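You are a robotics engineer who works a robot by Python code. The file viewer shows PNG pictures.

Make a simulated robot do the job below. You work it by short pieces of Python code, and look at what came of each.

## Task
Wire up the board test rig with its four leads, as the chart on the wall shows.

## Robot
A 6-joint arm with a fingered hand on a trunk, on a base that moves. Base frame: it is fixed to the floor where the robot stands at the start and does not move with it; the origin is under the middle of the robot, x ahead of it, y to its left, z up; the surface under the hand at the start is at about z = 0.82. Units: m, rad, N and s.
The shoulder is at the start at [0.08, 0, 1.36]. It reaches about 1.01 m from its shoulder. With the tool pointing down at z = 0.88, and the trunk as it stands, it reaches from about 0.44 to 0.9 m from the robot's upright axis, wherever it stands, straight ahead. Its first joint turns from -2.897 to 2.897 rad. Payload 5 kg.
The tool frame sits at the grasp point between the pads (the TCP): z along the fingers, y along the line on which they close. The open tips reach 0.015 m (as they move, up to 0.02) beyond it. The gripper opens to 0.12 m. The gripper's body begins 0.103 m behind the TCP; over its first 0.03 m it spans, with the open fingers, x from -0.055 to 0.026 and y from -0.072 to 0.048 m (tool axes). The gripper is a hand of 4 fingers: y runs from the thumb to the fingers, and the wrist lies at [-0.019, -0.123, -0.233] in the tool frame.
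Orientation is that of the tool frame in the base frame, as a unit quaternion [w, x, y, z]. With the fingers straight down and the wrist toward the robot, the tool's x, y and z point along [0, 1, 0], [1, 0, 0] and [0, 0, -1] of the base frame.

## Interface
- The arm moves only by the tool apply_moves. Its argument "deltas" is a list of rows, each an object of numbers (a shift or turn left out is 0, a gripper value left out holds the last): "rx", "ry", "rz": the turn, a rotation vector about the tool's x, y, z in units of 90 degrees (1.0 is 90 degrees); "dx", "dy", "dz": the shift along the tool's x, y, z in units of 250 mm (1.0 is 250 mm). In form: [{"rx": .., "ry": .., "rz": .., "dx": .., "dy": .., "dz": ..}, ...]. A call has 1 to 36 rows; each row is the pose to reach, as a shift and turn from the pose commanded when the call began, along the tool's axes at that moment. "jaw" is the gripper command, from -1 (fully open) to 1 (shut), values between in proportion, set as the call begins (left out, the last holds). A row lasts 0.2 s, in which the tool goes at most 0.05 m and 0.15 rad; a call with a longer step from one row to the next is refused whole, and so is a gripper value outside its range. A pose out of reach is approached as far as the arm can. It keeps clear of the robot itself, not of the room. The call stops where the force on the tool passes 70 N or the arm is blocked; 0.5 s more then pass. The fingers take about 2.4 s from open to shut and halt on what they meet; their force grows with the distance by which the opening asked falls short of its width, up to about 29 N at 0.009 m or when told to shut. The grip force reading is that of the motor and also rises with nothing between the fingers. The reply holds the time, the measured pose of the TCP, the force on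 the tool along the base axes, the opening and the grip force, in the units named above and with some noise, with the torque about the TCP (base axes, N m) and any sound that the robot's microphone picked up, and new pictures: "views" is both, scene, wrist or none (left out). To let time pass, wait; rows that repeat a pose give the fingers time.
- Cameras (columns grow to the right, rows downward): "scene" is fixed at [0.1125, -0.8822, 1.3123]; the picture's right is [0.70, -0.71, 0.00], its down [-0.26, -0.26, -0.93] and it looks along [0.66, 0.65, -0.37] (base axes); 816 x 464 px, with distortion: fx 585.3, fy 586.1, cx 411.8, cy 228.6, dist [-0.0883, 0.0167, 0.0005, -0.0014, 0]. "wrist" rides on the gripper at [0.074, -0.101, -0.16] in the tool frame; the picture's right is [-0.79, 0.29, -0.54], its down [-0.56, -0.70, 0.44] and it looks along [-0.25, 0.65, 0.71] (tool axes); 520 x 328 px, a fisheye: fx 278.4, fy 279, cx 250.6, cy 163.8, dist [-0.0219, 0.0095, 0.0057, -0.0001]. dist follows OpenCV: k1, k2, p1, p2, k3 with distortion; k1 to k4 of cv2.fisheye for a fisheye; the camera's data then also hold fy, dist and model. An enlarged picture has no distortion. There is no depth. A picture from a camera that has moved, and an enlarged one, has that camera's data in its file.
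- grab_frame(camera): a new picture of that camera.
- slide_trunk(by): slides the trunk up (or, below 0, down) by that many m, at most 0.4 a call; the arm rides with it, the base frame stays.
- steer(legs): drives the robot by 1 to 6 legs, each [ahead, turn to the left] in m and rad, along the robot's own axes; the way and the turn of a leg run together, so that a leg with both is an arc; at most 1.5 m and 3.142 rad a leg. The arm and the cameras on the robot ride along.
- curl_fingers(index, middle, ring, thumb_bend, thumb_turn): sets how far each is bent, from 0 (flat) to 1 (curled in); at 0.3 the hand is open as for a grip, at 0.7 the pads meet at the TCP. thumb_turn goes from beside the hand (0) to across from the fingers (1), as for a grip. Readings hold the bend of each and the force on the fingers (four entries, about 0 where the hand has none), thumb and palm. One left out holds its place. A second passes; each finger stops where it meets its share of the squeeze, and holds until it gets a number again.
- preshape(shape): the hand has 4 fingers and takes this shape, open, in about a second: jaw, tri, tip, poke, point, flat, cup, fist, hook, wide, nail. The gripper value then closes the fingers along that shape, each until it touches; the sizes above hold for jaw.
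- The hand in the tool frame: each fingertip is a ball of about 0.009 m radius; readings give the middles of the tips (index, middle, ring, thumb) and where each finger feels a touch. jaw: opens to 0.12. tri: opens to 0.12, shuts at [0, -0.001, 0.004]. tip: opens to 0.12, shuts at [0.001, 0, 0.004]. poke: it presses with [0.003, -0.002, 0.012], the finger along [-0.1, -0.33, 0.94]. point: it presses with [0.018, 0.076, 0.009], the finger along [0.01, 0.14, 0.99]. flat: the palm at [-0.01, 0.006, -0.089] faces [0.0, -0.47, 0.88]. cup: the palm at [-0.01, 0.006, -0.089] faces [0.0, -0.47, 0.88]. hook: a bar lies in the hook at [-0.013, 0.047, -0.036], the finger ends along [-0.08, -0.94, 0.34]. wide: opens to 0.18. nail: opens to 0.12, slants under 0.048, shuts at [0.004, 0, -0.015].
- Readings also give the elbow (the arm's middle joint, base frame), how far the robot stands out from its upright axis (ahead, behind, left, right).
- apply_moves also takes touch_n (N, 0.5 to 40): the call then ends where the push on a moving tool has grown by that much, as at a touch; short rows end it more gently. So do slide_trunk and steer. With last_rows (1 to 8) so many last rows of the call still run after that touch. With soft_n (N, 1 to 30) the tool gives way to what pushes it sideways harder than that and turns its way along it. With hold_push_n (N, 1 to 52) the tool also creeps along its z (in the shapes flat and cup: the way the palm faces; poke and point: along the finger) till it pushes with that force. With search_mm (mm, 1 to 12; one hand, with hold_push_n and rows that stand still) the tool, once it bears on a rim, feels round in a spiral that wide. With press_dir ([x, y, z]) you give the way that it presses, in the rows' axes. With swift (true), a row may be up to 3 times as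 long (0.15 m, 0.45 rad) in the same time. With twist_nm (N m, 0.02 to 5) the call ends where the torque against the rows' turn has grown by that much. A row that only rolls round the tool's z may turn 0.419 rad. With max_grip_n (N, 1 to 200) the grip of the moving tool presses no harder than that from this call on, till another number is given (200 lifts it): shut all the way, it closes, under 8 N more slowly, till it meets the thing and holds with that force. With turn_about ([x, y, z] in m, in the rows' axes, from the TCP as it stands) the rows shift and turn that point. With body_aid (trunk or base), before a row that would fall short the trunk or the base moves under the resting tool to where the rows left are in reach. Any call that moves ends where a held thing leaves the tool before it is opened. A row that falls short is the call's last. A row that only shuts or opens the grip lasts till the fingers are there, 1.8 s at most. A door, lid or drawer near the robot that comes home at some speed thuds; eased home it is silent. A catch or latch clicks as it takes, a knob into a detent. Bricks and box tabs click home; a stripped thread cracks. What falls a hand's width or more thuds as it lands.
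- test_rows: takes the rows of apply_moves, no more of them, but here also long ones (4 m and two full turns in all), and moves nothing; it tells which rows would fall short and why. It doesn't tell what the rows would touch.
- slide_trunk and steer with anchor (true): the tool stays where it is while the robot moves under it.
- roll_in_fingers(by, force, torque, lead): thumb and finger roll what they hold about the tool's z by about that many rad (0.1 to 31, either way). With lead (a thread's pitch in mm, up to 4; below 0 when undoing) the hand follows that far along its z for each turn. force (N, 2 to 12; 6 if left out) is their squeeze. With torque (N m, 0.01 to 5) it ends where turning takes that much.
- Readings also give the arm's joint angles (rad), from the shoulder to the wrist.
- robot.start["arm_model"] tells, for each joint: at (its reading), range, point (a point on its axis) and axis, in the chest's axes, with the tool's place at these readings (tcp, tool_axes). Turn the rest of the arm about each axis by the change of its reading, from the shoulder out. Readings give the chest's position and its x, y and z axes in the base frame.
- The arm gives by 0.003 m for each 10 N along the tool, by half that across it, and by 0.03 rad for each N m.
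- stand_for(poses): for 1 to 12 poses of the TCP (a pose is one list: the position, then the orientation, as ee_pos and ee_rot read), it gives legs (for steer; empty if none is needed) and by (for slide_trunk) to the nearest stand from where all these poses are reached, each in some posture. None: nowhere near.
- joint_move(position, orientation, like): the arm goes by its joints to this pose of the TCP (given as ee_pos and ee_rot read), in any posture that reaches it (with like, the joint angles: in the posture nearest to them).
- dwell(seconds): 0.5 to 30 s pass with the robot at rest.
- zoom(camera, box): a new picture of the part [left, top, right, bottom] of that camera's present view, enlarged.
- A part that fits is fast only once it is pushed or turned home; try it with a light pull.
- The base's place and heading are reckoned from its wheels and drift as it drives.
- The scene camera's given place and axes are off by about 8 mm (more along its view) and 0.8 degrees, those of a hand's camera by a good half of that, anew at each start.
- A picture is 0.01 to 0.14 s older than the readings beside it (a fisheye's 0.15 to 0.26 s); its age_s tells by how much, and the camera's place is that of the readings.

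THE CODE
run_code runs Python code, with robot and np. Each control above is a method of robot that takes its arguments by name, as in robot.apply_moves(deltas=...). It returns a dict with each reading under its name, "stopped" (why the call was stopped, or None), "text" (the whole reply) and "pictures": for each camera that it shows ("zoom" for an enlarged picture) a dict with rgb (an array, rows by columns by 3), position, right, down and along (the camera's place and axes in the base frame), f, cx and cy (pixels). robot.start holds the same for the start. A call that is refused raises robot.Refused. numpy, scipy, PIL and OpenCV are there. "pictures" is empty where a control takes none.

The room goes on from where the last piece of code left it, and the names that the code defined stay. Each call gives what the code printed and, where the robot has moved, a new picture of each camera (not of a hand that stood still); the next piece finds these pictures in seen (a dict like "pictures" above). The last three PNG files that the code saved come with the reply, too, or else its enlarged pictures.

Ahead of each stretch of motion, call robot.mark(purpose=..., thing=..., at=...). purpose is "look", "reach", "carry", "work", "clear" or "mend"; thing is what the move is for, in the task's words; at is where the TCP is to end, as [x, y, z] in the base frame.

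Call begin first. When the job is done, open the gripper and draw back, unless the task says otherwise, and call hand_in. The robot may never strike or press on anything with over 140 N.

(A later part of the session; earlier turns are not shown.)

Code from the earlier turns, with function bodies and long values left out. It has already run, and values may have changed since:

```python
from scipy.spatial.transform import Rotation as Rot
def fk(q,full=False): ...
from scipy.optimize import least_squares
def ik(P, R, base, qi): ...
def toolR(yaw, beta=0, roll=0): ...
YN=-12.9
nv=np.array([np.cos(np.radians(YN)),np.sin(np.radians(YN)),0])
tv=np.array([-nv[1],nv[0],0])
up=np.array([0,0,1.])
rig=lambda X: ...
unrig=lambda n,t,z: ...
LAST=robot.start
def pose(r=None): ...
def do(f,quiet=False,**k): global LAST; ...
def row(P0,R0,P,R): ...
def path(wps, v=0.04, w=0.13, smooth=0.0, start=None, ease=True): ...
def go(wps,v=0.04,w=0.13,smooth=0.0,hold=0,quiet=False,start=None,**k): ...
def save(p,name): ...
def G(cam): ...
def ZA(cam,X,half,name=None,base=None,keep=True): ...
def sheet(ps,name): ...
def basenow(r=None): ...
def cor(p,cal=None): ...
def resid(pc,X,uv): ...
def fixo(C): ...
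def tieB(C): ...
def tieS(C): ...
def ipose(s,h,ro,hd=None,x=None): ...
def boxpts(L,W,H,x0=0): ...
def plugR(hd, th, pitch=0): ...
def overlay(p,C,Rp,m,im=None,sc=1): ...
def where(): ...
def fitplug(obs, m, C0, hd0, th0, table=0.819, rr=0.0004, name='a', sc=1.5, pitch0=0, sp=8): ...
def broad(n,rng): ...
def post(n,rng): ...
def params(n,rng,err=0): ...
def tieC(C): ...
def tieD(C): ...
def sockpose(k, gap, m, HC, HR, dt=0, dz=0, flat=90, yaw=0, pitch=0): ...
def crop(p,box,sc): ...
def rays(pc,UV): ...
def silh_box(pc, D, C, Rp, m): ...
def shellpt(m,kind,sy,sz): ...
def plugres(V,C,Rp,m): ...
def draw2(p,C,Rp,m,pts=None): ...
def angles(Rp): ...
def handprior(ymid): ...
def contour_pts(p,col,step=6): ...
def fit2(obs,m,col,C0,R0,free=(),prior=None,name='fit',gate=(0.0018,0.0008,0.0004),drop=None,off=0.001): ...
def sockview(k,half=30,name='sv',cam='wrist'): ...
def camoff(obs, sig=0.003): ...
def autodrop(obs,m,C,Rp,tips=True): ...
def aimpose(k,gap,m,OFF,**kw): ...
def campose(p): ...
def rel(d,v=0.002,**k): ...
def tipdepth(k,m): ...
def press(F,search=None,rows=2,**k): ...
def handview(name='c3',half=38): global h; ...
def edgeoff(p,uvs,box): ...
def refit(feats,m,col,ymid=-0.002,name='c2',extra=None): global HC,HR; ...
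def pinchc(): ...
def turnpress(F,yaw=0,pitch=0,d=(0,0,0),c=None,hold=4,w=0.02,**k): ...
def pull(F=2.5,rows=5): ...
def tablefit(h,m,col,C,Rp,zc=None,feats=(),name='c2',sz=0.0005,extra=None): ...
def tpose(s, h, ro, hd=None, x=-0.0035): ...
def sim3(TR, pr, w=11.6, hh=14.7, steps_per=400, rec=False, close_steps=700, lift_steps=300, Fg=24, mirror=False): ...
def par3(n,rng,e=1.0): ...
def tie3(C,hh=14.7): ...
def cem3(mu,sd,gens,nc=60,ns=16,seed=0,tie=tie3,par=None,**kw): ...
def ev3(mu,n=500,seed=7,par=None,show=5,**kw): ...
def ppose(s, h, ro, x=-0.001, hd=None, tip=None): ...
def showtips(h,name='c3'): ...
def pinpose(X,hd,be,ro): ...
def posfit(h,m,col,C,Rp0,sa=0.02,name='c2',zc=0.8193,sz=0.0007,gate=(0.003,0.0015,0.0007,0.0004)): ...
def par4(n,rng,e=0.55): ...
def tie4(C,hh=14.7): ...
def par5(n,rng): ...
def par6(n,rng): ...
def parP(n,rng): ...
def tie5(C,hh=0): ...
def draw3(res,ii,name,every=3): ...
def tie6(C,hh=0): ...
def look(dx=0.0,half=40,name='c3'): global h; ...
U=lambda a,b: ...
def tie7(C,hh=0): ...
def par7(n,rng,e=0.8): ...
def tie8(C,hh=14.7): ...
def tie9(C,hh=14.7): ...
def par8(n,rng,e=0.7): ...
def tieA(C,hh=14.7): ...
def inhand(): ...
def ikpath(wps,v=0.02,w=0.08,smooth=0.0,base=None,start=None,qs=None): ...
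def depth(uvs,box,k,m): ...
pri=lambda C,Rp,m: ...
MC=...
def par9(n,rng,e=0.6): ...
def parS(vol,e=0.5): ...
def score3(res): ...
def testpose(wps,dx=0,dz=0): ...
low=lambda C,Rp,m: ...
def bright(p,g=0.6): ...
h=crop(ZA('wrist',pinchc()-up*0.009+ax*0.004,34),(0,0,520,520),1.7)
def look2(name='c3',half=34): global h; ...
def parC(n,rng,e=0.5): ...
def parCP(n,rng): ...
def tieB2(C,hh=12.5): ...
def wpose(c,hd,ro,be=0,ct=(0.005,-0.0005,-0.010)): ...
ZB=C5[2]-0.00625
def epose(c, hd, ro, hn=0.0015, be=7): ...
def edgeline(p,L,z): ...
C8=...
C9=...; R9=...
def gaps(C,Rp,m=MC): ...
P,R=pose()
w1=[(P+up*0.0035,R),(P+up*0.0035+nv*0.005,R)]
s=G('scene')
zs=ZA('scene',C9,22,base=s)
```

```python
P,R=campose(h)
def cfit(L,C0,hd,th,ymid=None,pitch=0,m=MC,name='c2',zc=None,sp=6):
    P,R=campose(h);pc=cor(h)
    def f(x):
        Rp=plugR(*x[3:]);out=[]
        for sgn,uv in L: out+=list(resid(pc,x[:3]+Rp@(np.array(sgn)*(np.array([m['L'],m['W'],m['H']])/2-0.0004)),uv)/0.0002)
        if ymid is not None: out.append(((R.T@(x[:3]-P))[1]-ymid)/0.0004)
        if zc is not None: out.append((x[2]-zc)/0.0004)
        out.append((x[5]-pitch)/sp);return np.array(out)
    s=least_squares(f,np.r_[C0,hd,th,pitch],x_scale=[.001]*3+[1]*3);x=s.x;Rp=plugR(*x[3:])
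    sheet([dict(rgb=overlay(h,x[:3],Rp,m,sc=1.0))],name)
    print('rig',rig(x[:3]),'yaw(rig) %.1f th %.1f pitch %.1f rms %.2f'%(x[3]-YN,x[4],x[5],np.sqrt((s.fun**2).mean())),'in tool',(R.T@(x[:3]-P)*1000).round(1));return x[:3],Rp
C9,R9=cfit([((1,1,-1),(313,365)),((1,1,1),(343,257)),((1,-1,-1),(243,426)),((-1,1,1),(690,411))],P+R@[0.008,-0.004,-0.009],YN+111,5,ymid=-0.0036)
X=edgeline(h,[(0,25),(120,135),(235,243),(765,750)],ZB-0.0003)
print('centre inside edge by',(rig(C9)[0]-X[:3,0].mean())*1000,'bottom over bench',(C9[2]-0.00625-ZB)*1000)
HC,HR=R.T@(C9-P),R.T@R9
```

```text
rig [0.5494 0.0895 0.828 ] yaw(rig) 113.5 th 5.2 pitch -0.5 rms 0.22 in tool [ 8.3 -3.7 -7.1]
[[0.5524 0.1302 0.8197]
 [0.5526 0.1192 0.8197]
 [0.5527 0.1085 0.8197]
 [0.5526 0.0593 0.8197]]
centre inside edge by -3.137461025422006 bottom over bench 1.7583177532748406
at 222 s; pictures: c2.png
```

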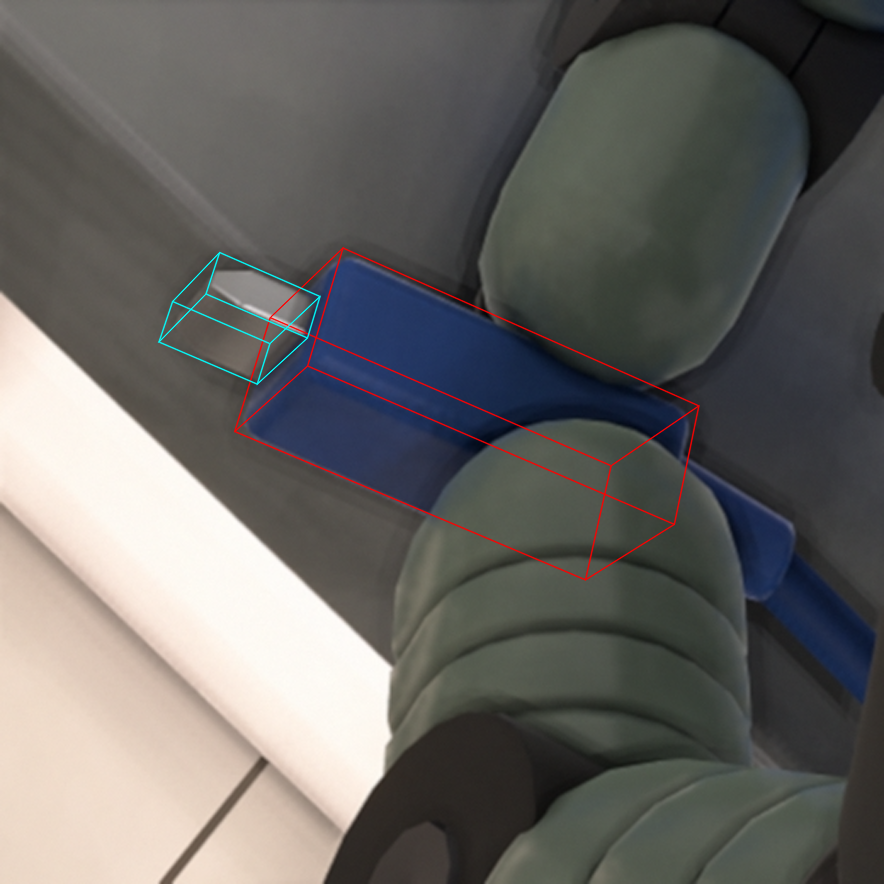

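```python
P,R=pose();Cc=P+R@HC
Q=Rot.from_rotvec(up*np.radians(-3)).as_matrix()@Rot.from_rotvec((R@HR[:,0])*np.radians(4)).as_matrix()
t1=(Cc+nv*0.003+Q@(P-Cc),Q@R)
robot.mark(purpose='carry',thing='small blue plug, to the bench edge for a flat grip',at=[float(x) for x in t1[0]-up*0.002])
r=go([t1],v=0.0015,w=0.03)
r=go([(t1[0]-up*0.0032,t1[1])],v=0.001,start=t1,touch_n=1.0,hold=1)
look()
s=G('scene');zs=ZA('scene',C9,22,base=s);save(zs,'c1')
```

```text
t 223.3 stop None rig [0.557  0.0849 0.8187] F(rig) [-0.2  0.5 -0.7] M [0.03, 0.0, 0.01] open 0.0038 grip 2.9 q [0.265, -0.012, 0.0, 2.077, 0.258, -1.491, -0.202]
   > touch: [[0.0041, 0.0011, -0.0121], -, -, [0.0028, -0.009, -0.0138]]
   > joints allow a turn about the tool's z of: [1.396, -1.222]
t 224.4 stop stopped in row 3: the force on the tool changed by as much as was asked; the commanded pose now lies on the row's line, as far along as the tool got rig [0.5574 0.0848 0.8184] F(rig) [ 0.1 -0.3  1.6] M [0.02, 0.03, -0.03] open 0.0039 grip 3.0 q [0.265, -0.01, 0.0, 2.075, 0.258, -1.489, -0.204]
   > touch: [[0.0027, 0.0005, -0.0113], -, -, [0.0025, -0.0089, -0.0138]]
   > joints allow a turn about the tool's z of: [1.396, -1.222]
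   > stopped in row 3: the force on the tool changed by as much as was asked; the commanded pose now lies on the row's line, as far along as the tool got
tip x,s,h [-6.1  1.9 10.2]
tip x,s,h [-11.   26.6  12.1]
[3.0, 0.0, 0.0, 0.0, 3.0, 0.0] [[0.0062, 0.0085, -0.0147], [0.0032, -0.0165, -0.0163]] [[0.0027, 0.0005, -0.0113], None, None, [0.0025, -0.0089, -0.0138]]
at 224 s; pictures: scene, wrist, c3.png, c1.png
```

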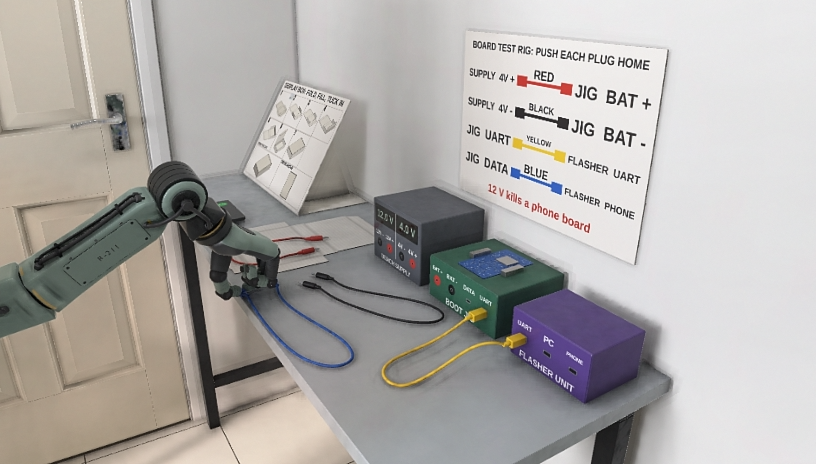

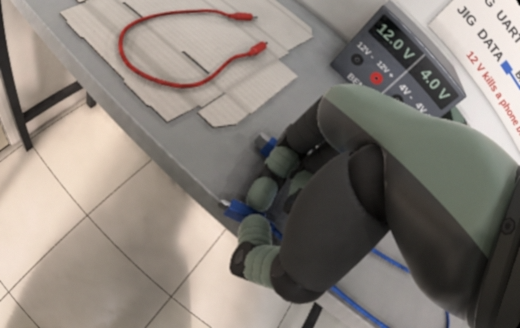

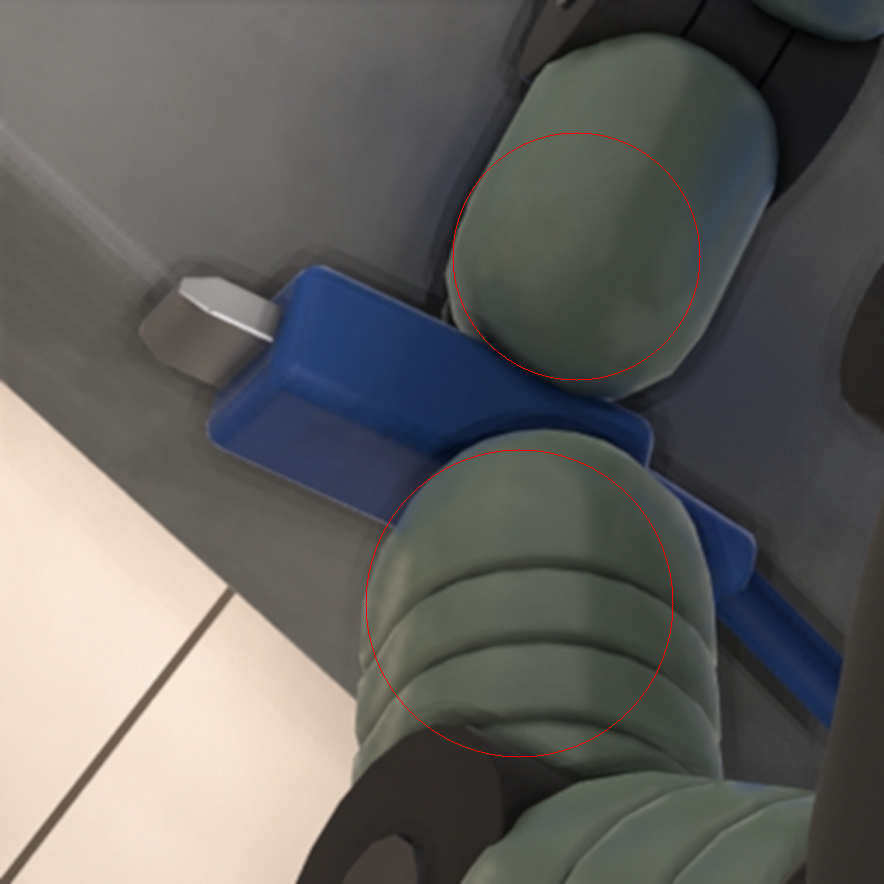

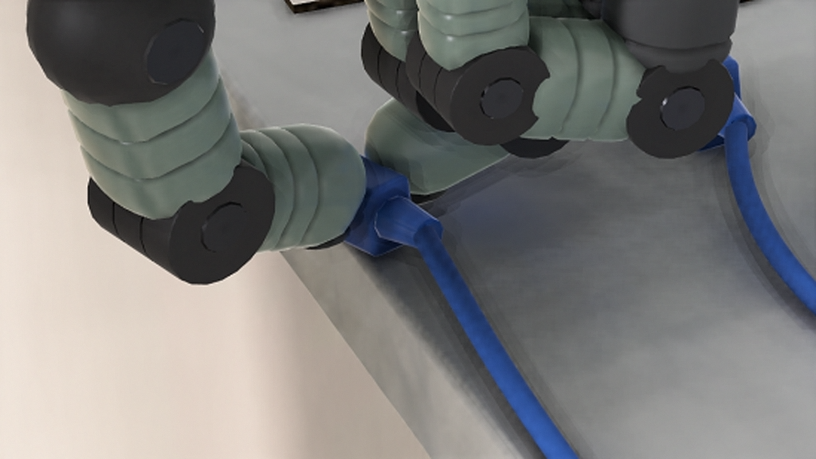

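```python
P,R=campose(h)
C9,R9=cfit([((1,1,-1),(277,374)),((1,1,1),(312,264)),((1,-1,-1),(205,436)),((-1,1,1),(656,423))],P+R@HC,YN+110,0,ymid=-0.0036)
ZB=C9[2]-0.00625
X=edgeline(h,[(0,133),(80,205),(160,275)],ZB-0.0003)
print('centre inside edge by',(rig(C9)[0]-X[:3,0].mean())*1000,ZB)
```

```text
rig [0.5523 0.0904 0.8262] yaw(rig) 110.4 th 0.8 pitch 0.0 rms 0.41 in tool [ 8.5 -3.8 -7.2]
[[0.551  0.1239 0.8197]
 [0.551  0.1168 0.8197]
 [0.5512 0.1099 0.8197]]
centre inside edge by 1.2000813828357826 0.819991271915243
at 224 s; pictures: c2.png
```

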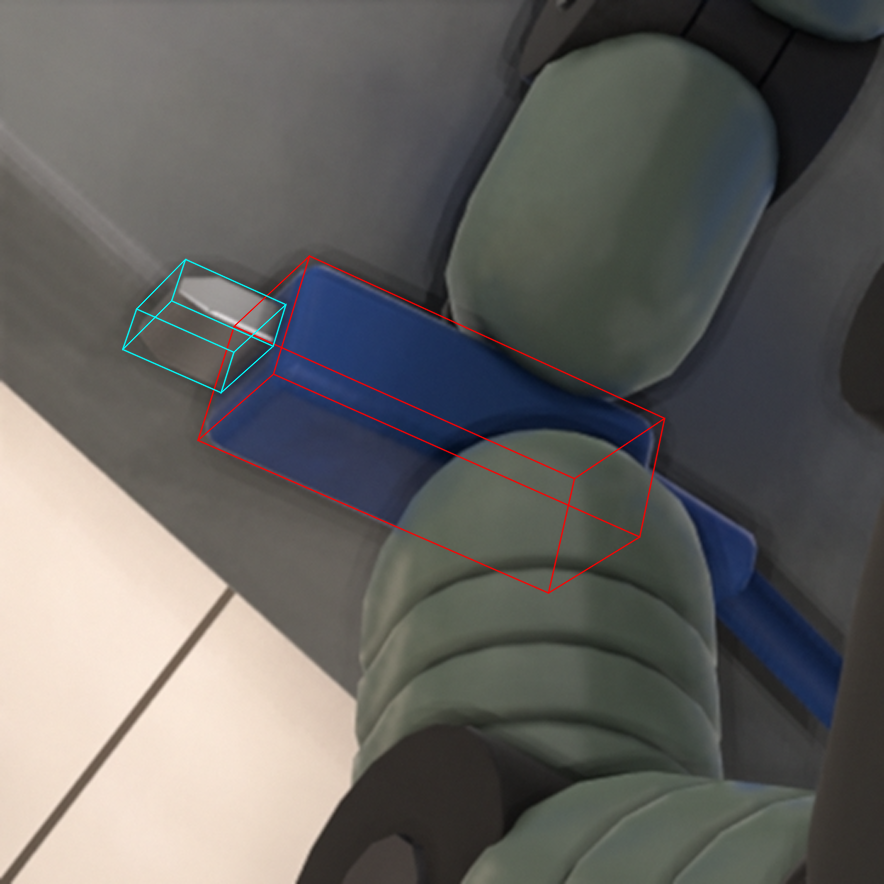

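```python
r=rel(-nv*0.0017+up*0.0003,v=0.0009,hold=1)
robot.mark(purpose='clear',thing='small blue plug',at=[float(x) for x in pose()[0]])
r=do(robot.apply_moves,deltas=[{}]*4,jaw=0.70)
look()
s=G('scene');zs=ZA('scene',C9,22,base=s);save(zs,'c1')
```

```text
t 225.1 stop None rig [0.5554 0.0841 0.8182] F(rig) [ 0.2 -0.5  0.5] M [-0.03, -0.04, -0.01] open 0.0039 grip 2.9 q [0.267, -0.014, 0.0, 2.079, 0.26, -1.491, -0.204]
   > touch: [[0.0036, 0.001, -0.0105], -, -, [0.0026, -0.0088, -0.0138]]
   > joints allow a turn about the tool's z of: [1.396, -1.222]
t 226.9 stop None rig [0.5553 0.0841 0.8184] F(rig) [ 0.7  0.2 -0.2] M [0.02, -0.01, -0.02] open 0.0189 grip 0.1 q [0.267, -0.014, 0.0, 2.08, 0.26, -1.491, -0.204]
   > mean force: [0.02, -0.06, 0.12]
   > joints allow a turn about the tool's z of: [1.396, -1.222]
tip x,s,h [-8.5 -6.6  8.5]
tip x,s,h [-12.1  30.4  11.6]
[0.1, 0.0, 0.1, 0.0, 0.0, 0.0] [[0.0038, 0.0173, -0.0139], [0.003, -0.02, -0.016]] None
at 227 s; pictures: scene, wrist, c3.png, c1.png
```

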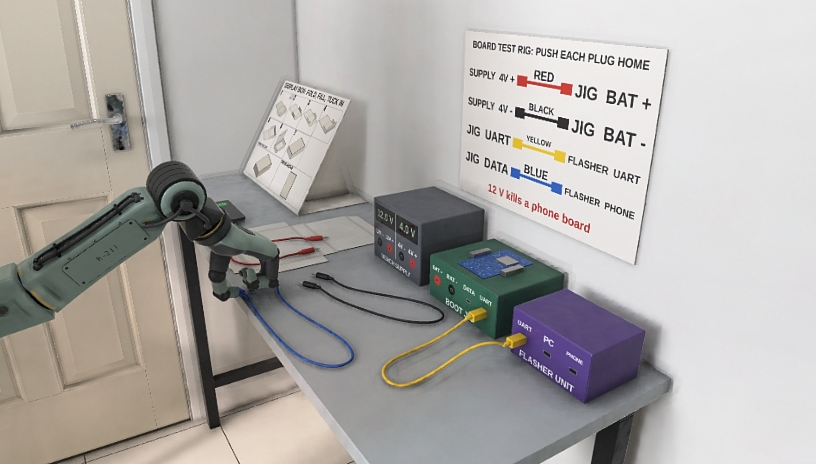

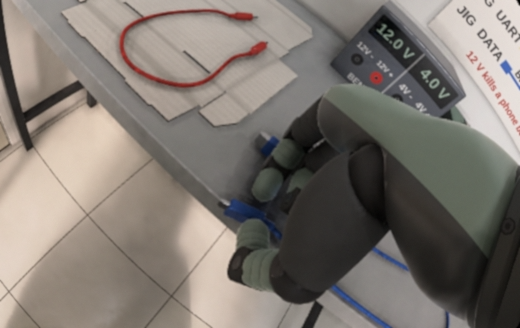

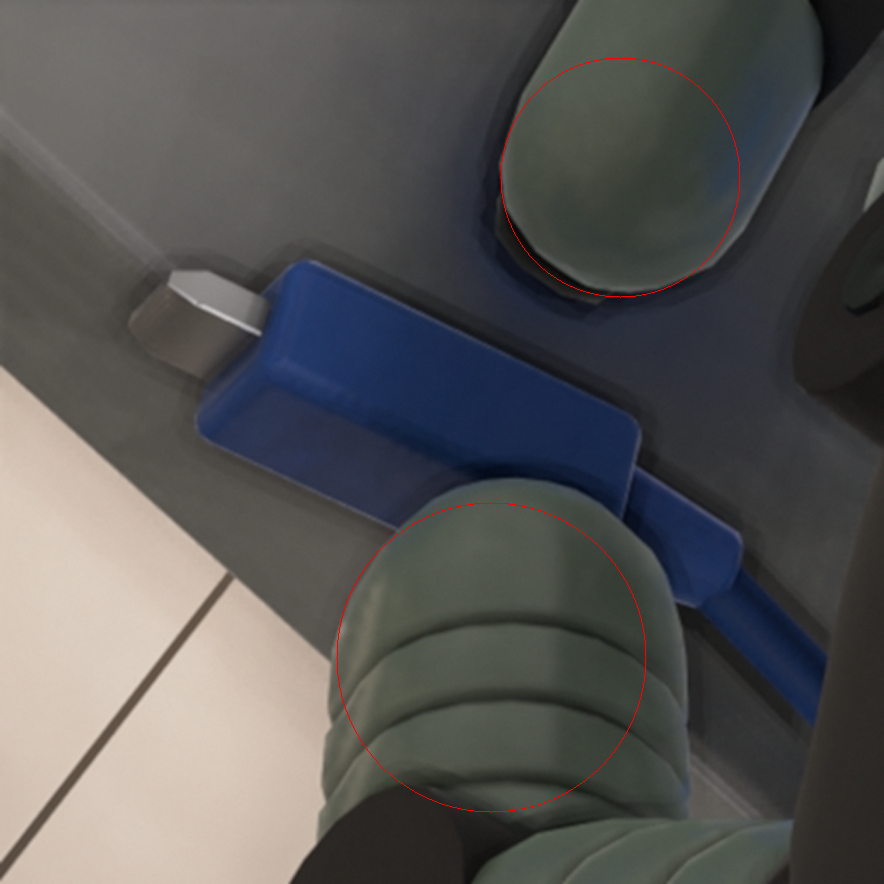

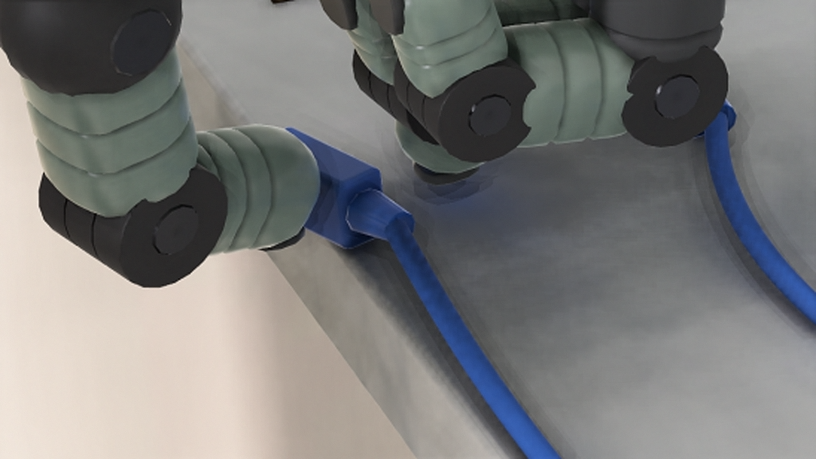

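```python
P,R=campose(h)
C9,R9=cfit([((1,1,-1),(268,372)),((1,1,1),(303,259)),((1,-1,-1),(194,427)),((-1,1,1),(645,419))],C9,YN+110,0,zc=0.8262)
ZB=C9[2]-0.00625;gaps(C9,R9)
X=edgeline(h,[(0,118),(80,190),(160,262),(725,787)],ZB-0.0003)
print('centre inside edge by',(rig(C9)[0]-X[:,0].mean())*1000,ZB)
NE=X[:,0].mean()-0.0005;CE=C9.copy();RE=R9.copy()
```

```text
rig [0.5522 0.0899 0.8263] yaw(rig) 110.8 th 2.6 pitch 1.2 rms 0.40 in tool [ 8.8 -3.6 -7.6]
[-7.7  4.4 20.6] gap 8.1
[ -4.8   9.  -16.4] gap 3.0
[[0.552  0.1233 0.8197]
 [0.552  0.1162 0.8197]
 [0.552  0.1092 0.8197]
 [0.5512 0.0584 0.8197]]
centre inside edge by 0.36275991521939055 0.8200436735072233
at 227 s; pictures: c2.png
```

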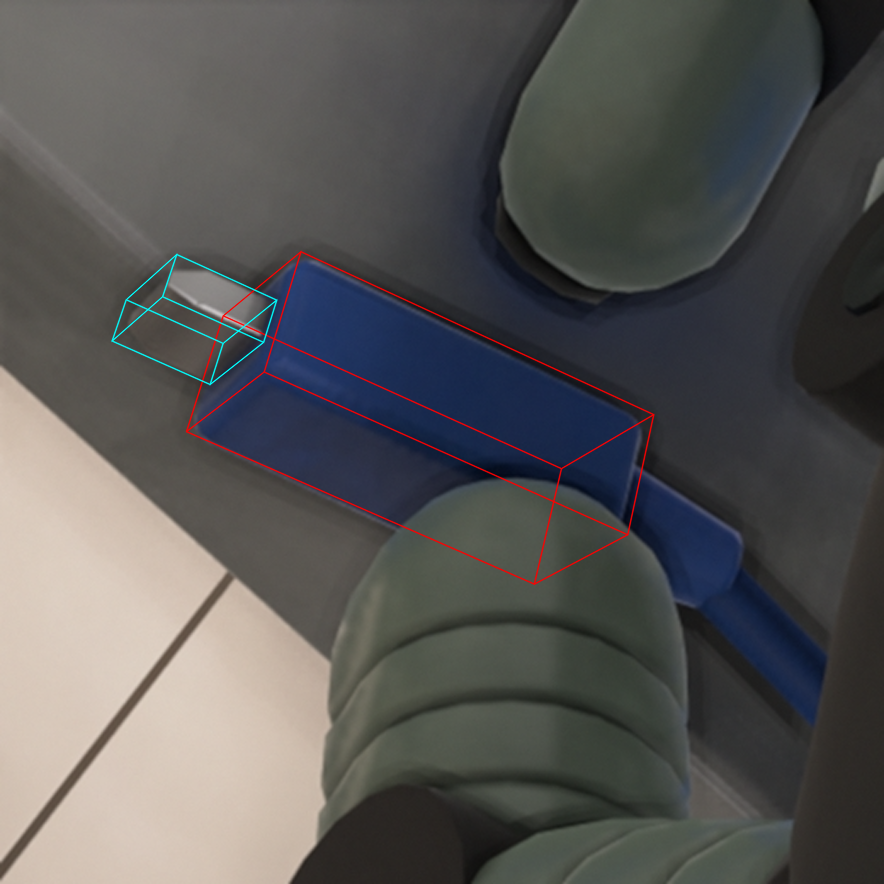

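```python
def gpose(back=0.0,ro=86,hd=90,dz=0.0,a=0.0035):
    # hand level at the bench edge: thumb ball centre 9.5 mm+back before the edge face, pinch middle at the plug's mid height
    R=toolR(YN+hd,0,-ro);cr=rig(CE);psi=np.arctan2(-(RE[:,0]@nv),RE[:,0]@tv)
    # mean ball centre (tool) and where it should be
    mb=np.array([0.0038,-0.0003,-0.0162]);nb=NE-0.0095-back+0.0008+0.0145*np.cos(np.radians(ro))
    tb=cr[1]+(a-(cr[0]-(NE-0.0087))*np.sin(psi))/np.cos(psi)
    return unrig(nb,tb,cr[2]+dz+0.004*np.cos(np.radians(ro)))-R@mb,R
print(rig(gpose()[0]),NE)
def jpath(qa,qb,base,n=12,pts=((0.005,0,-0.01),)):
    out=[]
    for u in np.linspace(0,1,n):
        p,R=fk(qa+(qb-qa)*u);Rb=Rot.from_euler('z',base[2]).as_matrix()
        out.append(np.concatenate([rig(Rb@(p+R@np.array(x))+[base[0],base[1],base[3]]) for x in pts]))
    return np.array(out)
b=basenow();P,R=pose()
for dx in (-0.07,-0.1):
    b2=(b[0]+dx,b[1],b[2],b[3]);qa,e=ik(P+up*0.025+[dx,0,0],R,b2,LAST['joint angles'])
    qb,e2=ik(*gpose(0.03),b2,[0.1,-0.1,0,1.1,0,1.07,0]);qc,e3=ik(*gpose(0),b2,qb);print(dx,qa.round(2),qb.round(2),qc.round(2),e,e2,e3)
    print(jpath(qa,qb,b2,8).round(3))
    for hd in (95,96,97,98,99):
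        print(hd,testpose([(P+up*0.025+[dx,0,0],R),gpose(0.05,25,hd,0.02),gpose(0.05,80,hd,0.0),gpose(0.03),gpose(0)],dx,0))
```

```text
[0.5598 0.0862 0.8257] 0.5513025063653849
-0.07 [ 0.27  0.01  0.    2.13  0.26 -1.56 -0.19] [ 0.   -0.13  0.    1.17  0.21  1.12 -0.21] [ 0.03 -0.06  0.    1.1   0.19  1.12 -0.19] 2.3720718294922725e-08 3.494400955319902e-12 9.660688768099557e-13
[[0.486 0.072 0.854]
 [0.547 0.086 0.833]
 [0.592 0.096 0.819]
 [0.618 0.101 0.811]
 [0.625 0.102 0.809]
 [0.61  0.1   0.811]
 [0.575 0.097 0.818]
 [0.52  0.091 0.826]]
95 (8, "would fall short: row 4, 5, 6, 7, 8 (row 4: the arm would meet the robot's body; short by 0.002 m and 0.192 rad; another posture of the arm reaches the last pose; with bo")
96 (8, "would fall short: row 4, 5, 6, 7, 8 (row 4: the arm would meet the robot's body; short by 0.002 m and 0.209 rad; another posture of the arm reaches the last pose; with bo")
97 (8, "would fall short: row 4, 5, 6, 7, 8 (row 4: the arm would meet the robot's body; short by 0.003 m and 0.209 rad; another posture of the arm reaches the last pose; with bo")
98 (8, "would fall short: row 4, 5, 6, 7, 8 (row 4: the arm would meet the robot's body; short by 0.003 m and 0.227 rad; another posture of the arm reaches the last pose; with bo")
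99 (8, "would fall short: row 4, 5, 6, 7, 8 (row 4: the arm would meet the robot's body; short by 0.003 m and 0.227 rad; another posture of the arm reaches the last pose; with bo")
-0.1 [ 0.27  0.01  0.    2.13  0.26 -1.56 -0.19] [ 0.   -0.06  0.    1.1   0.21  1.12 -0.21] [ 0.02  0.02  0.    1.01  0.19  1.13 -0.19] 2.3720149431449177e-08 2.4450028879947566e-09 1.0557978394240288e-11
[[0.457 0.066 0.854]
 [0.522 0.079 0.833]
 [0.571 0.089 0.819]
 [0.602 0.095 0.812]
 [0.612 0.097 0.81 ]
 [0.602 0.097 0.812]
 [0.571 0.095 0.818]
 [0.52  0.091 0.826]]
95 (8, "would fall short: row 5, 6, 7, 8 (row 5: the arm can't take that pose from this posture; short by 0.002 m and 0.192 rad; another posture of the arm reaches the last pose;")
96 (8, "would fall short: row 5, 6, 7, 8 (row 5: the arm would meet the robot's body; short by 0.002 m and 0.209 rad; another posture of the arm reaches the last pose; with body_")
97 (8, "would fall short: row 5, 6, 7, 8 (row 5: the arm would meet the robot's body; short by 0.003 m and 0.227 rad; another posture of the arm reaches the last pose; with body_")
98 (8, "would fall short: row 5, 6, 7 (row 5: the arm would meet the robot's body; short by 0.003 m and 0.244 rad; another posture of the arm reaches the last pose; with body_aid")
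99 (8, "would fall short: row 5, 6, 7 (row 5: the arm would meet the robot's body; short by 0.003 m and 0.244 rad; another posture of the arm reaches the last pose; with body_aid")
at 227 s; pictures: scene, wrist
```

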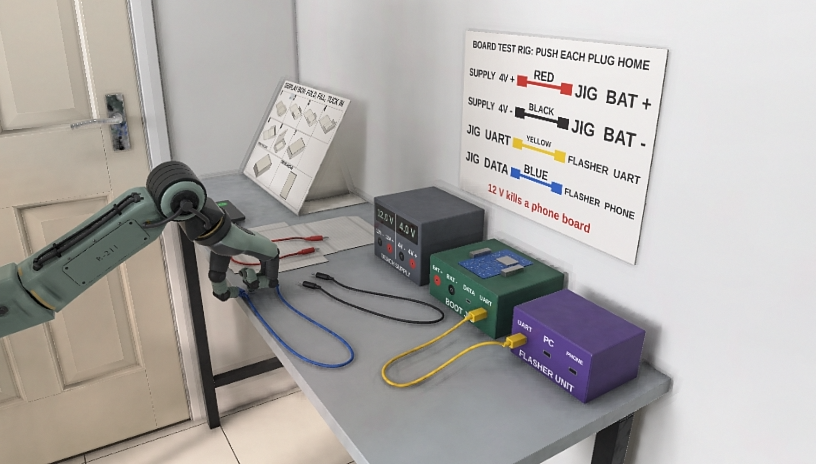

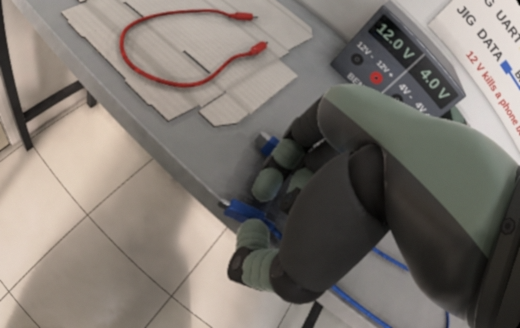

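```python
for dx in (-0.08,-0.1,-0.13):
  b2=(b[0]+dx,b[1],b[2],b[3]);print(dx)
  for back,dz in ((0.03,0.0),(0.03,0.04)):
    for ro in (20,35,42,48,55,62,70,86):
        p_,R_=gpose(back,ro,97,dz);q,e=ik(p_,R_,b2,[0.1,-0.1,0,1.4,0,(ro-50)/35,0]);print('  ',back,dz,ro,q.round(2),'%.3f'%e)
```

```text
-0.08
   0.03 0.0 20 [ 0.11 -0.14  0.    2.02  0.01 -0.89 -0.01] 0.000
   0.03 0.0 35 [ 0.11 -0.25  0.    1.95  0.01 -0.45 -0.01] 0.000
   0.03 0.0 42 [ 0.11 -0.28  0.    1.89  0.02 -0.24 -0.02] 0.000
   0.03 0.0 48 [ 0.11 -0.29  0.    1.83  0.08 -0.06 -0.08] 0.000
   0.03 0.0 55 [ 0.11 -0.29  0.    1.74 -0.03  0.16  0.03] 0.000
   0.03 0.0 62 [ 0.11 -0.28  0.    1.64 -0.01  0.37  0.01] 0.000
   0.03 0.0 70 [ 0.11 -0.24  0.    1.5  -0.    0.61  0.  ] 0.000
   0.03 0.0 86 [ 0.11 -0.11  0.    1.15 -0.    1.1   0.  ] 0.000
   0.03 0.04 20 [ 0.11 -0.11  0.    2.12  0.01 -1.01 -0.01] 0.000
   0.03 0.04 35 [ 0.11 -0.24  0.    2.06  0.01 -0.57 -0.01] 0.000
   0.03 0.04 42 [ 0.11 -0.28  0.    2.01  0.01 -0.36 -0.01] 0.000
   0.03 0.04 48 [ 0.11 -0.3   0.    1.95  0.03 -0.17 -0.03] 0.000
   0.03 0.04 55 [ 0.11 -0.31  0.    1.87 -0.1   0.04  0.1 ] 0.000
   0.03 0.04 62 [ 0.11 -0.3   0.    1.78 -0.01  0.25  0.01] 0.000
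   0.03 0.04 70 [ 0.11 -0.28  0.    1.65 -0.01  0.49  0.01] 0.000
   0.03 0.04 86 [ 0.11 -0.17  0.    1.35 -0.    0.97  0.  ] 0.000
-0.1
   0.03 0.0 20 [ 0.1  -0.09  0.    1.97 -0.   -0.89  0.  ] 0.000
   0.03 0.0 35 [ 0.1  -0.2   0.    1.91 -0.   -0.46  0.  ] 0.000
   0.03 0.0 42 [ 0.1  -0.23  0.    1.86 -0.01 -0.25  0.01] 0.000
   0.03 0.0 48 [ 0.1  -0.24  0.    1.79 -0.04 -0.07  0.04] 0.000
   0.03 0.0 55 [ 0.1  -0.24  0.    1.7   0.02  0.15 -0.02] 0.000
   0.03 0.0 62 [ 0.1  -0.23  0.    1.6   0.01  0.36 -0.01] 0.000
   0.03 0.0 70 [ 0.1  -0.19  0.    1.46  0.01  0.6  -0.01] 0.000
   0.03 0.0 86 [ 0.1  -0.06  0.    1.1   0.01  1.1  -0.01] 0.000
   0.03 0.04 20 [ 0.1  -0.06  0.    2.07 -0.   -1.01  0.  ] 0.000
   0.03 0.04 35 [ 0.1  -0.19  0.    2.02 -0.   -0.58  0.  ] 0.000
   0.03 0.04 42 [ 0.1  -0.23  0.    1.97 -0.01 -0.37  0.01] 0.000
   0.03 0.04 48 [ 0.1  -0.25  0.    1.92 -0.02 -0.18  0.02] 0.000
   0.03 0.04 55 [ 0.1  -0.26  0.    1.83  0.12  0.03 -0.12] 0.000
   0.03 0.04 62 [ 0.1  -0.25  0.    1.74  0.02  0.24 -0.02] 0.000
   0.03 0.04 70 [ 0.1  -0.23  0.    1.61  0.01  0.48 -0.01] 0.000
   0.03 0.04 86 [ 0.1  -0.12  0.    1.3   0.01  0.96 -0.01] 0.000
-0.13
   0.03 0.0 20 [ 0.1  -0.02  0.    1.9  -0.01 -0.89  0.01] 0.000
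   0.03 0.0 35 [ 0.09 -0.12  0.    1.85 -0.02 -0.47  0.02] 0.000
   0.03 0.0 42 [ 0.09 -0.15  0.    1.79 -0.05 -0.26  0.05] 0.000
   0.03 0.0 48 [ 0.09 -0.17  0.    1.73 -0.16 -0.08  0.16] 0.000
   0.03 0.0 55 [ 0.09 -0.17  0.    1.64  0.1   0.14 -0.1 ] 0.000
   0.03 0.0 62 [ 0.09 -0.16  0.    1.54  0.04  0.35 -0.04] 0.000
   0.03 0.0 70 [ 0.09 -0.12  0.    1.39  0.03  0.6  -0.03] 0.000
   0.03 0.0 86 [ 0.09  0.02  0.    1.01  0.01  1.11 -0.01] 0.000
   0.03 0.04 20 [ 0.1   0.01  0.    1.99 -0.01 -1.    0.01] 0.000
   0.03 0.04 35 [ 0.09 -0.11  0.    1.95 -0.02 -0.58  0.02] 0.000
   0.03 0.04 42 [ 0.09 -0.15  0.    1.91 -0.03 -0.38  0.03] 0.000
   0.03 0.04 48 [ 0.09 -0.17  0.    1.85 -0.06 -0.19  0.06] 0.000
   0.03 0.04 55 [ 0.09 -0.19  0.    1.77  0.63  0.02 -0.63] 0.000
   0.03 0.04 62 [ 0.09 -0.18  0.    1.68  0.06  0.23 -0.06] 0.000
   0.03 0.04 70 [ 0.09 -0.16  0.    1.55  0.03  0.47 -0.03] 0.000
   0.03 0.04 86 [ 0.09 -0.05  0.    1.23  0.02  0.97 -0.02] 0.000
at 227 s; pictures: none, as the robot has not moved
```

```python
dx=-0.13;b2=(b[0]+dx,b[1],b[2],b[3])
def inplane(back,ro,dz,b2):
    hs=np.linspace(90,104,15);v=[]
    for hd in hs:
        q,e=ik(*gpose(back,ro+25,hd,dz),b2,[0.1,-0.1,0,1.4,0,0.8,0]);v.append(q[4])
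    return float(np.interp(0,np.array(v)[::-1],hs[::-1]))
hp=inplane(0.04,50,0.01,b2);print(hp)
def tdense(wps,dx,dz=0,v=0.03,w=0.1,start=None):
    P,R=pose();sh=np.array([-dx,0,-dz]);pl=path([(p_+sh,R_) for p_,R_ in wps],v,w)
    return len(pl),robot.test_rows(deltas=[row(P,R,p_,R_) for p_,R_ in pl])['text'].split('\n')[0][:260]
for hd in (hp-0.5,hp,hp+0.5):
    print(hd,tdense([(P+up*0.025+[dx,0,0],R),gpose(0.05,35,hd,0.02),gpose(0.04,68,hd,0.005),gpose(0.03)],dx,w=0.12))
```

```text
97.6284727627572
97.1284727627572 (16, "would fall short: row 11, 12, 13, 14, 15, 16 (row 11: the arm can't take that pose from this posture; short by 0.003 m and 0.14 rad; another posture of the arm reaches the last pose; with body_aid the robot looks for a place from which the rows are in reach)")
97.6284727627572 (16, 'every row is in reach')
98.1284727627572 (16, 'every row is in reach')
at 227 s; pictures: scene, wrist
```

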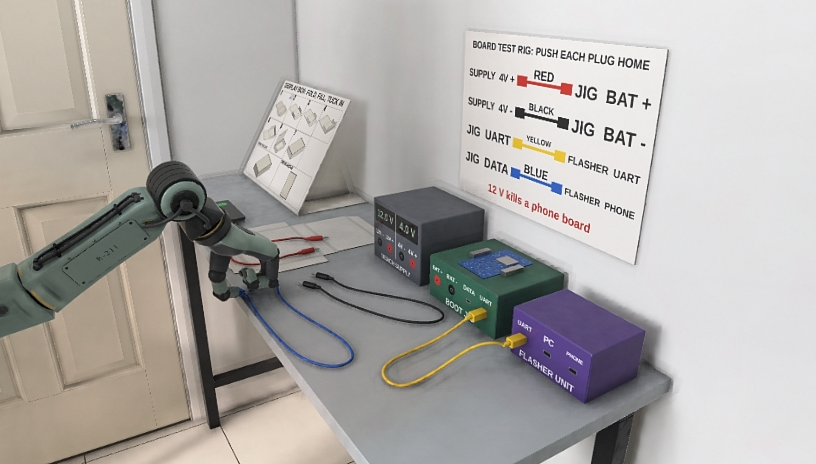

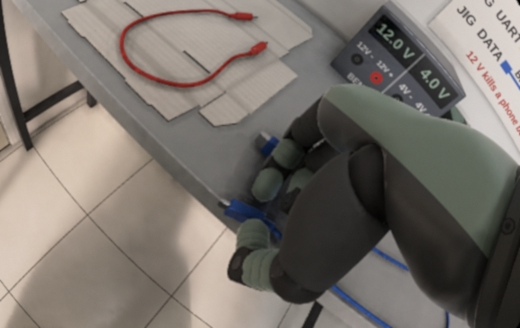

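```python
P,R=pose()
robot.mark(purpose='reach',thing='small blue plug, flat grip at the bench edge',at=[float(x) for x in gpose(0.03)[0]])
r=go([(P+up*0.012-nv*0.0015,R),(P+up*0.03-nv*0.003,R)],v=0.008)
r=do(robot.steer,legs=[[-0.13,0]])
print(basenow())
s=G('scene');zs=ZA('scene',CE,22,base=s);save(zs,'c1')
```

```text
t 228.5 stop None rig [0.5523 0.0847 0.8504] F(rig) [ 0.2  0.5 -0.2] M [-0.01, -0.01, 0.01] open 0.0189 grip 0.1 q [0.265, 0.009, 0.0, 2.15, 0.257, -1.581, -0.178]
   > joints allow a turn about the tool's z of: [1.222, -1.222]
t 229.7 stop None rig [0.4231 0.0537 0.8499] F(rig) [-0.1  0.2  0.3] M [-0.01, -0.09, 0.01] open 0.0189 grip 0.0 q [0.265, 0.01, 0.0, 2.149, 0.257, -1.585, -0.178]
(-0.1057, -0.0002, np.float64(0.002099996913008168), 1.3319)
at 230 s; pictures: scene, wrist, c1.png
```

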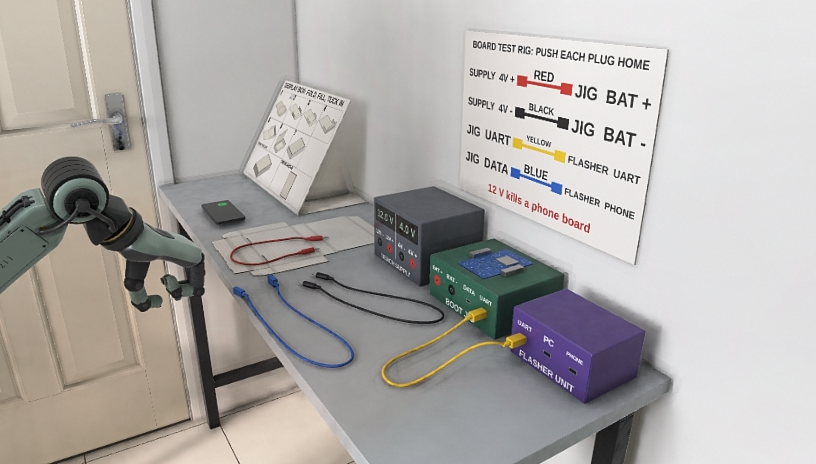

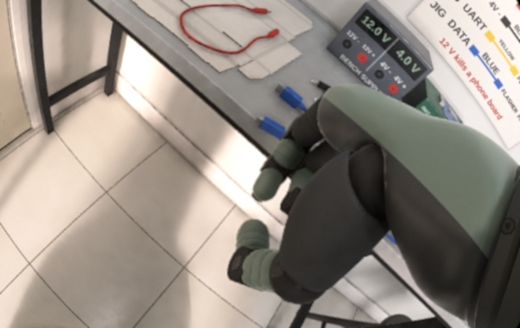

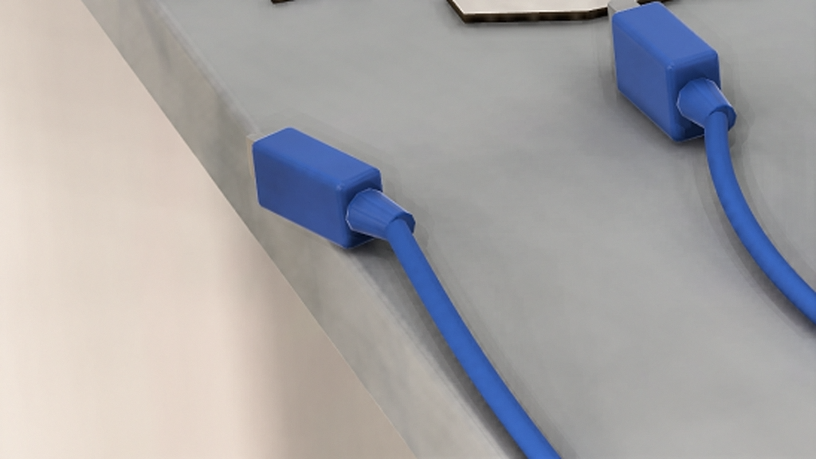

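```python
b2=basenow();hp=inplane(0.045,50,0.01,b2);print(hp)
good=[]
for hd in hp+np.array([-0.6,-0.3,0,0.3,0.6,0.9]):
    n_,t_=tdense([gpose(0.055,35,hd,0.018),gpose(0.042,68,hd,0.005),gpose(0.028)],0,w=0.12);print(round(hd,1),n_,t_[:60])
    if 'every' in t_: good.append(hd)
if good:
    hd=float(np.median(good));w1=[gpose(0.055,35,hd,0.018),gpose(0.042,68,hd,0.005),gpose(0.028)]
    r=go(w1,v=0.03,w=0.12,hold=2);cur=w1[-1]
```

```text
97.82197546909428
97.2 15 would fall short: row 10, 11, 12, 13, 14, 15 (row 10: the ar
97.5 15 every row is in reach
97.8 15 every row is in reach
98.1 15 every row is in reach
98.4 15 every row is in reach
98.7 15 would fall short: row 10, 11, 12, 13, 14, 15 (row 10: the ar
t 233.2 stop None rig [0.5349 0.0876 0.8244] F(rig) [0.7 0.2 0.2] M [0.0, 0.01, 0.0] open 0.0189 grip 0.0 q [-0.003, 0.035, 0.0, 0.997, 0.218, 1.141, -0.222]
   > mean force: [-0.86, 0.23, -0.2]
   > joints allow a turn about the tool's z of: [3.142, -2.443]
at 233 s; pictures: scene, wrist
```

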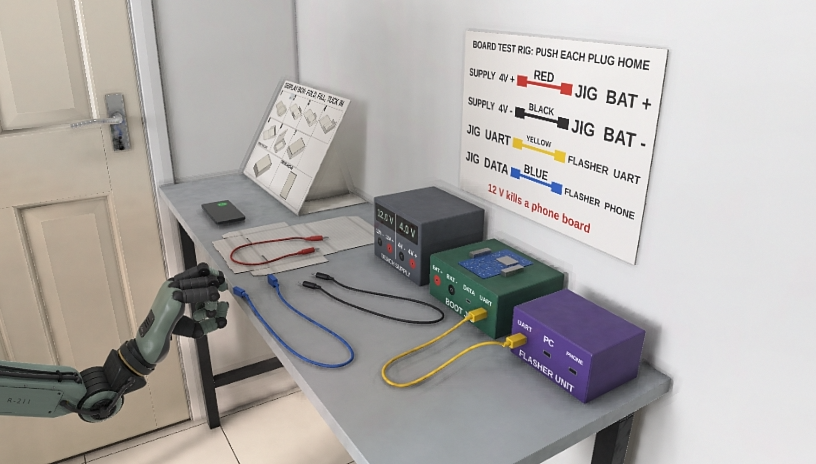

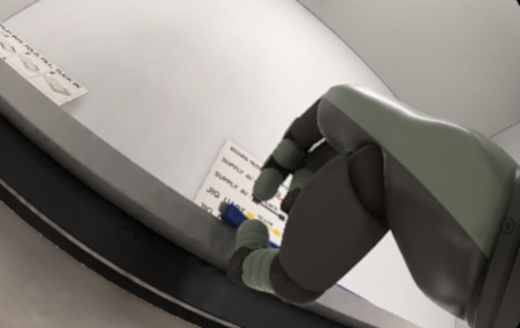

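```python
h=crop(ZA('wrist',CE,36),(0,0,520,520),1.7);save(bright(h,0.5),'c3')
s=G('scene');zs=ZA('scene',CE-nv*0.02,32,base=s);save(zs,'c1')
sheet([dict(rgb=overlay(h,CE,RE,MC,sc=1.0))],'c2')
print(LAST['fingertips'],rig(cur[0]),rig(campose(h)[0]))
```

```text
[[0.0038, 0.0173, -0.0139], [-0.0106, -0.0037, -0.056], [-0.033, -0.0075, -0.0656], [0.003, -0.02, -0.016]] [0.5318 0.0862 0.8257] [0.536  0.0876 0.8263]
at 233 s; pictures: c3.png, c1.png, c2.png
```

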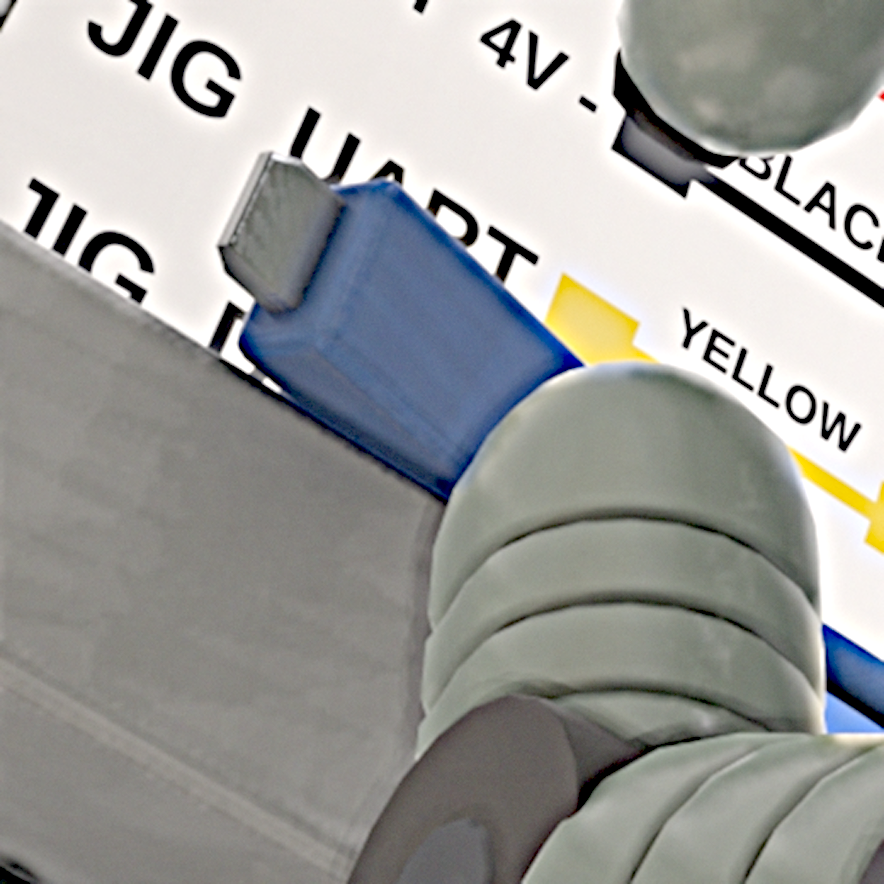

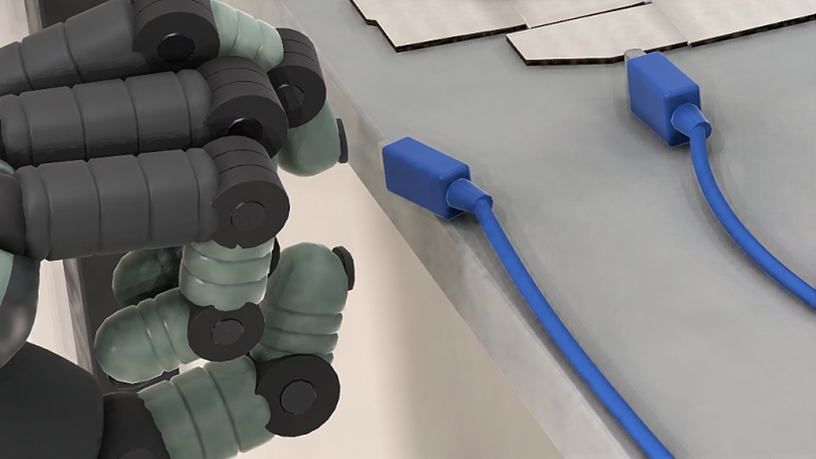

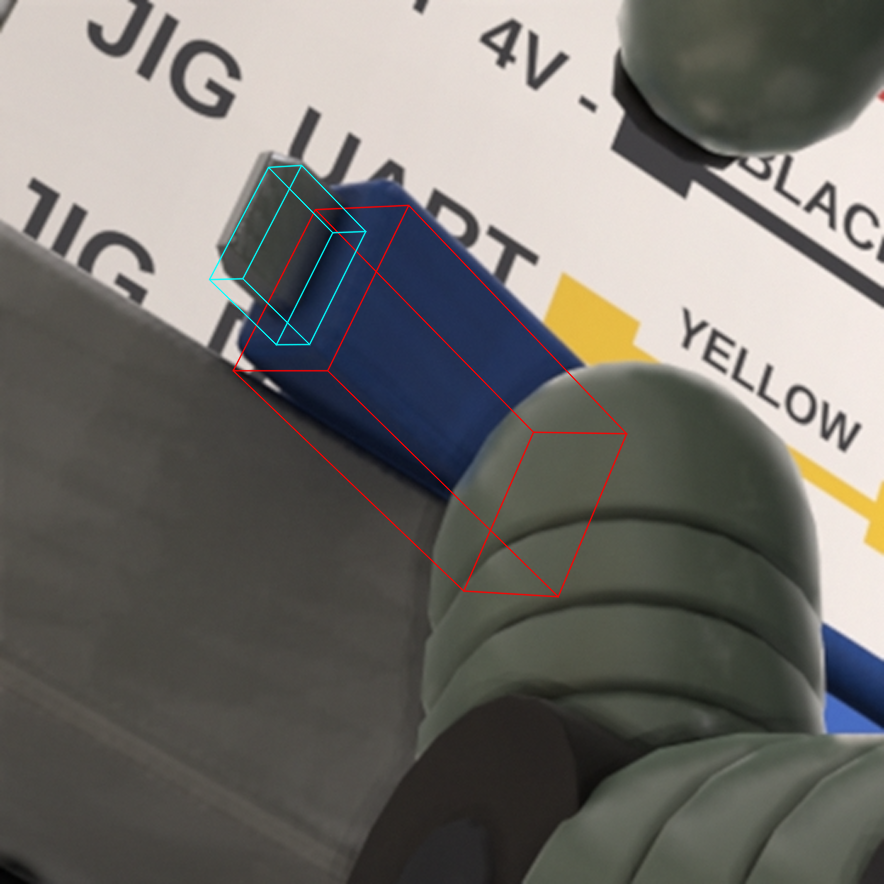

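```python
w1=[gpose(0.012)]
r=go(w1,v=0.005,start=cur,hold=2);cur=w1[-1]
h=crop(ZA('wrist',CE,36),(0,0,520,520),1.7);save(bright(h,0.5),'c3')
s=G('scene');zs=ZA('scene',CE-nv*0.012,26,base=s);save(zs,'c1')
sheet([dict(rgb=overlay(h,CE,RE,MC,sc=1.0))],'c2')
print(LAST['fingertips'],rig(cur[0]),rig(campose(h)[0]))
```

```text
t 234.7 stop None rig [0.5505 0.0885 0.8225] F(rig) [-0.7 -0.9  0. ] M [0.03, -0.02, 0.01] open 0.0189 grip 0.1 q [0.005, 0.079, 0.0, 0.939, 0.209, 1.15, -0.209]
   > mean force: [-0.03, -0.23, -0.38]
   > joints allow a turn about the tool's z of: [3.142, -2.618]
[[0.0038, 0.0173, -0.0139], [-0.0106, -0.0037, -0.056], [-0.033, -0.0075, -0.0656], [0.003, -0.02, -0.016]] [0.5478 0.0862 0.8257] [0.551  0.0877 0.824 ]
at 235 s; pictures: scene, wrist, c3.png, c1.png, c2.png
```

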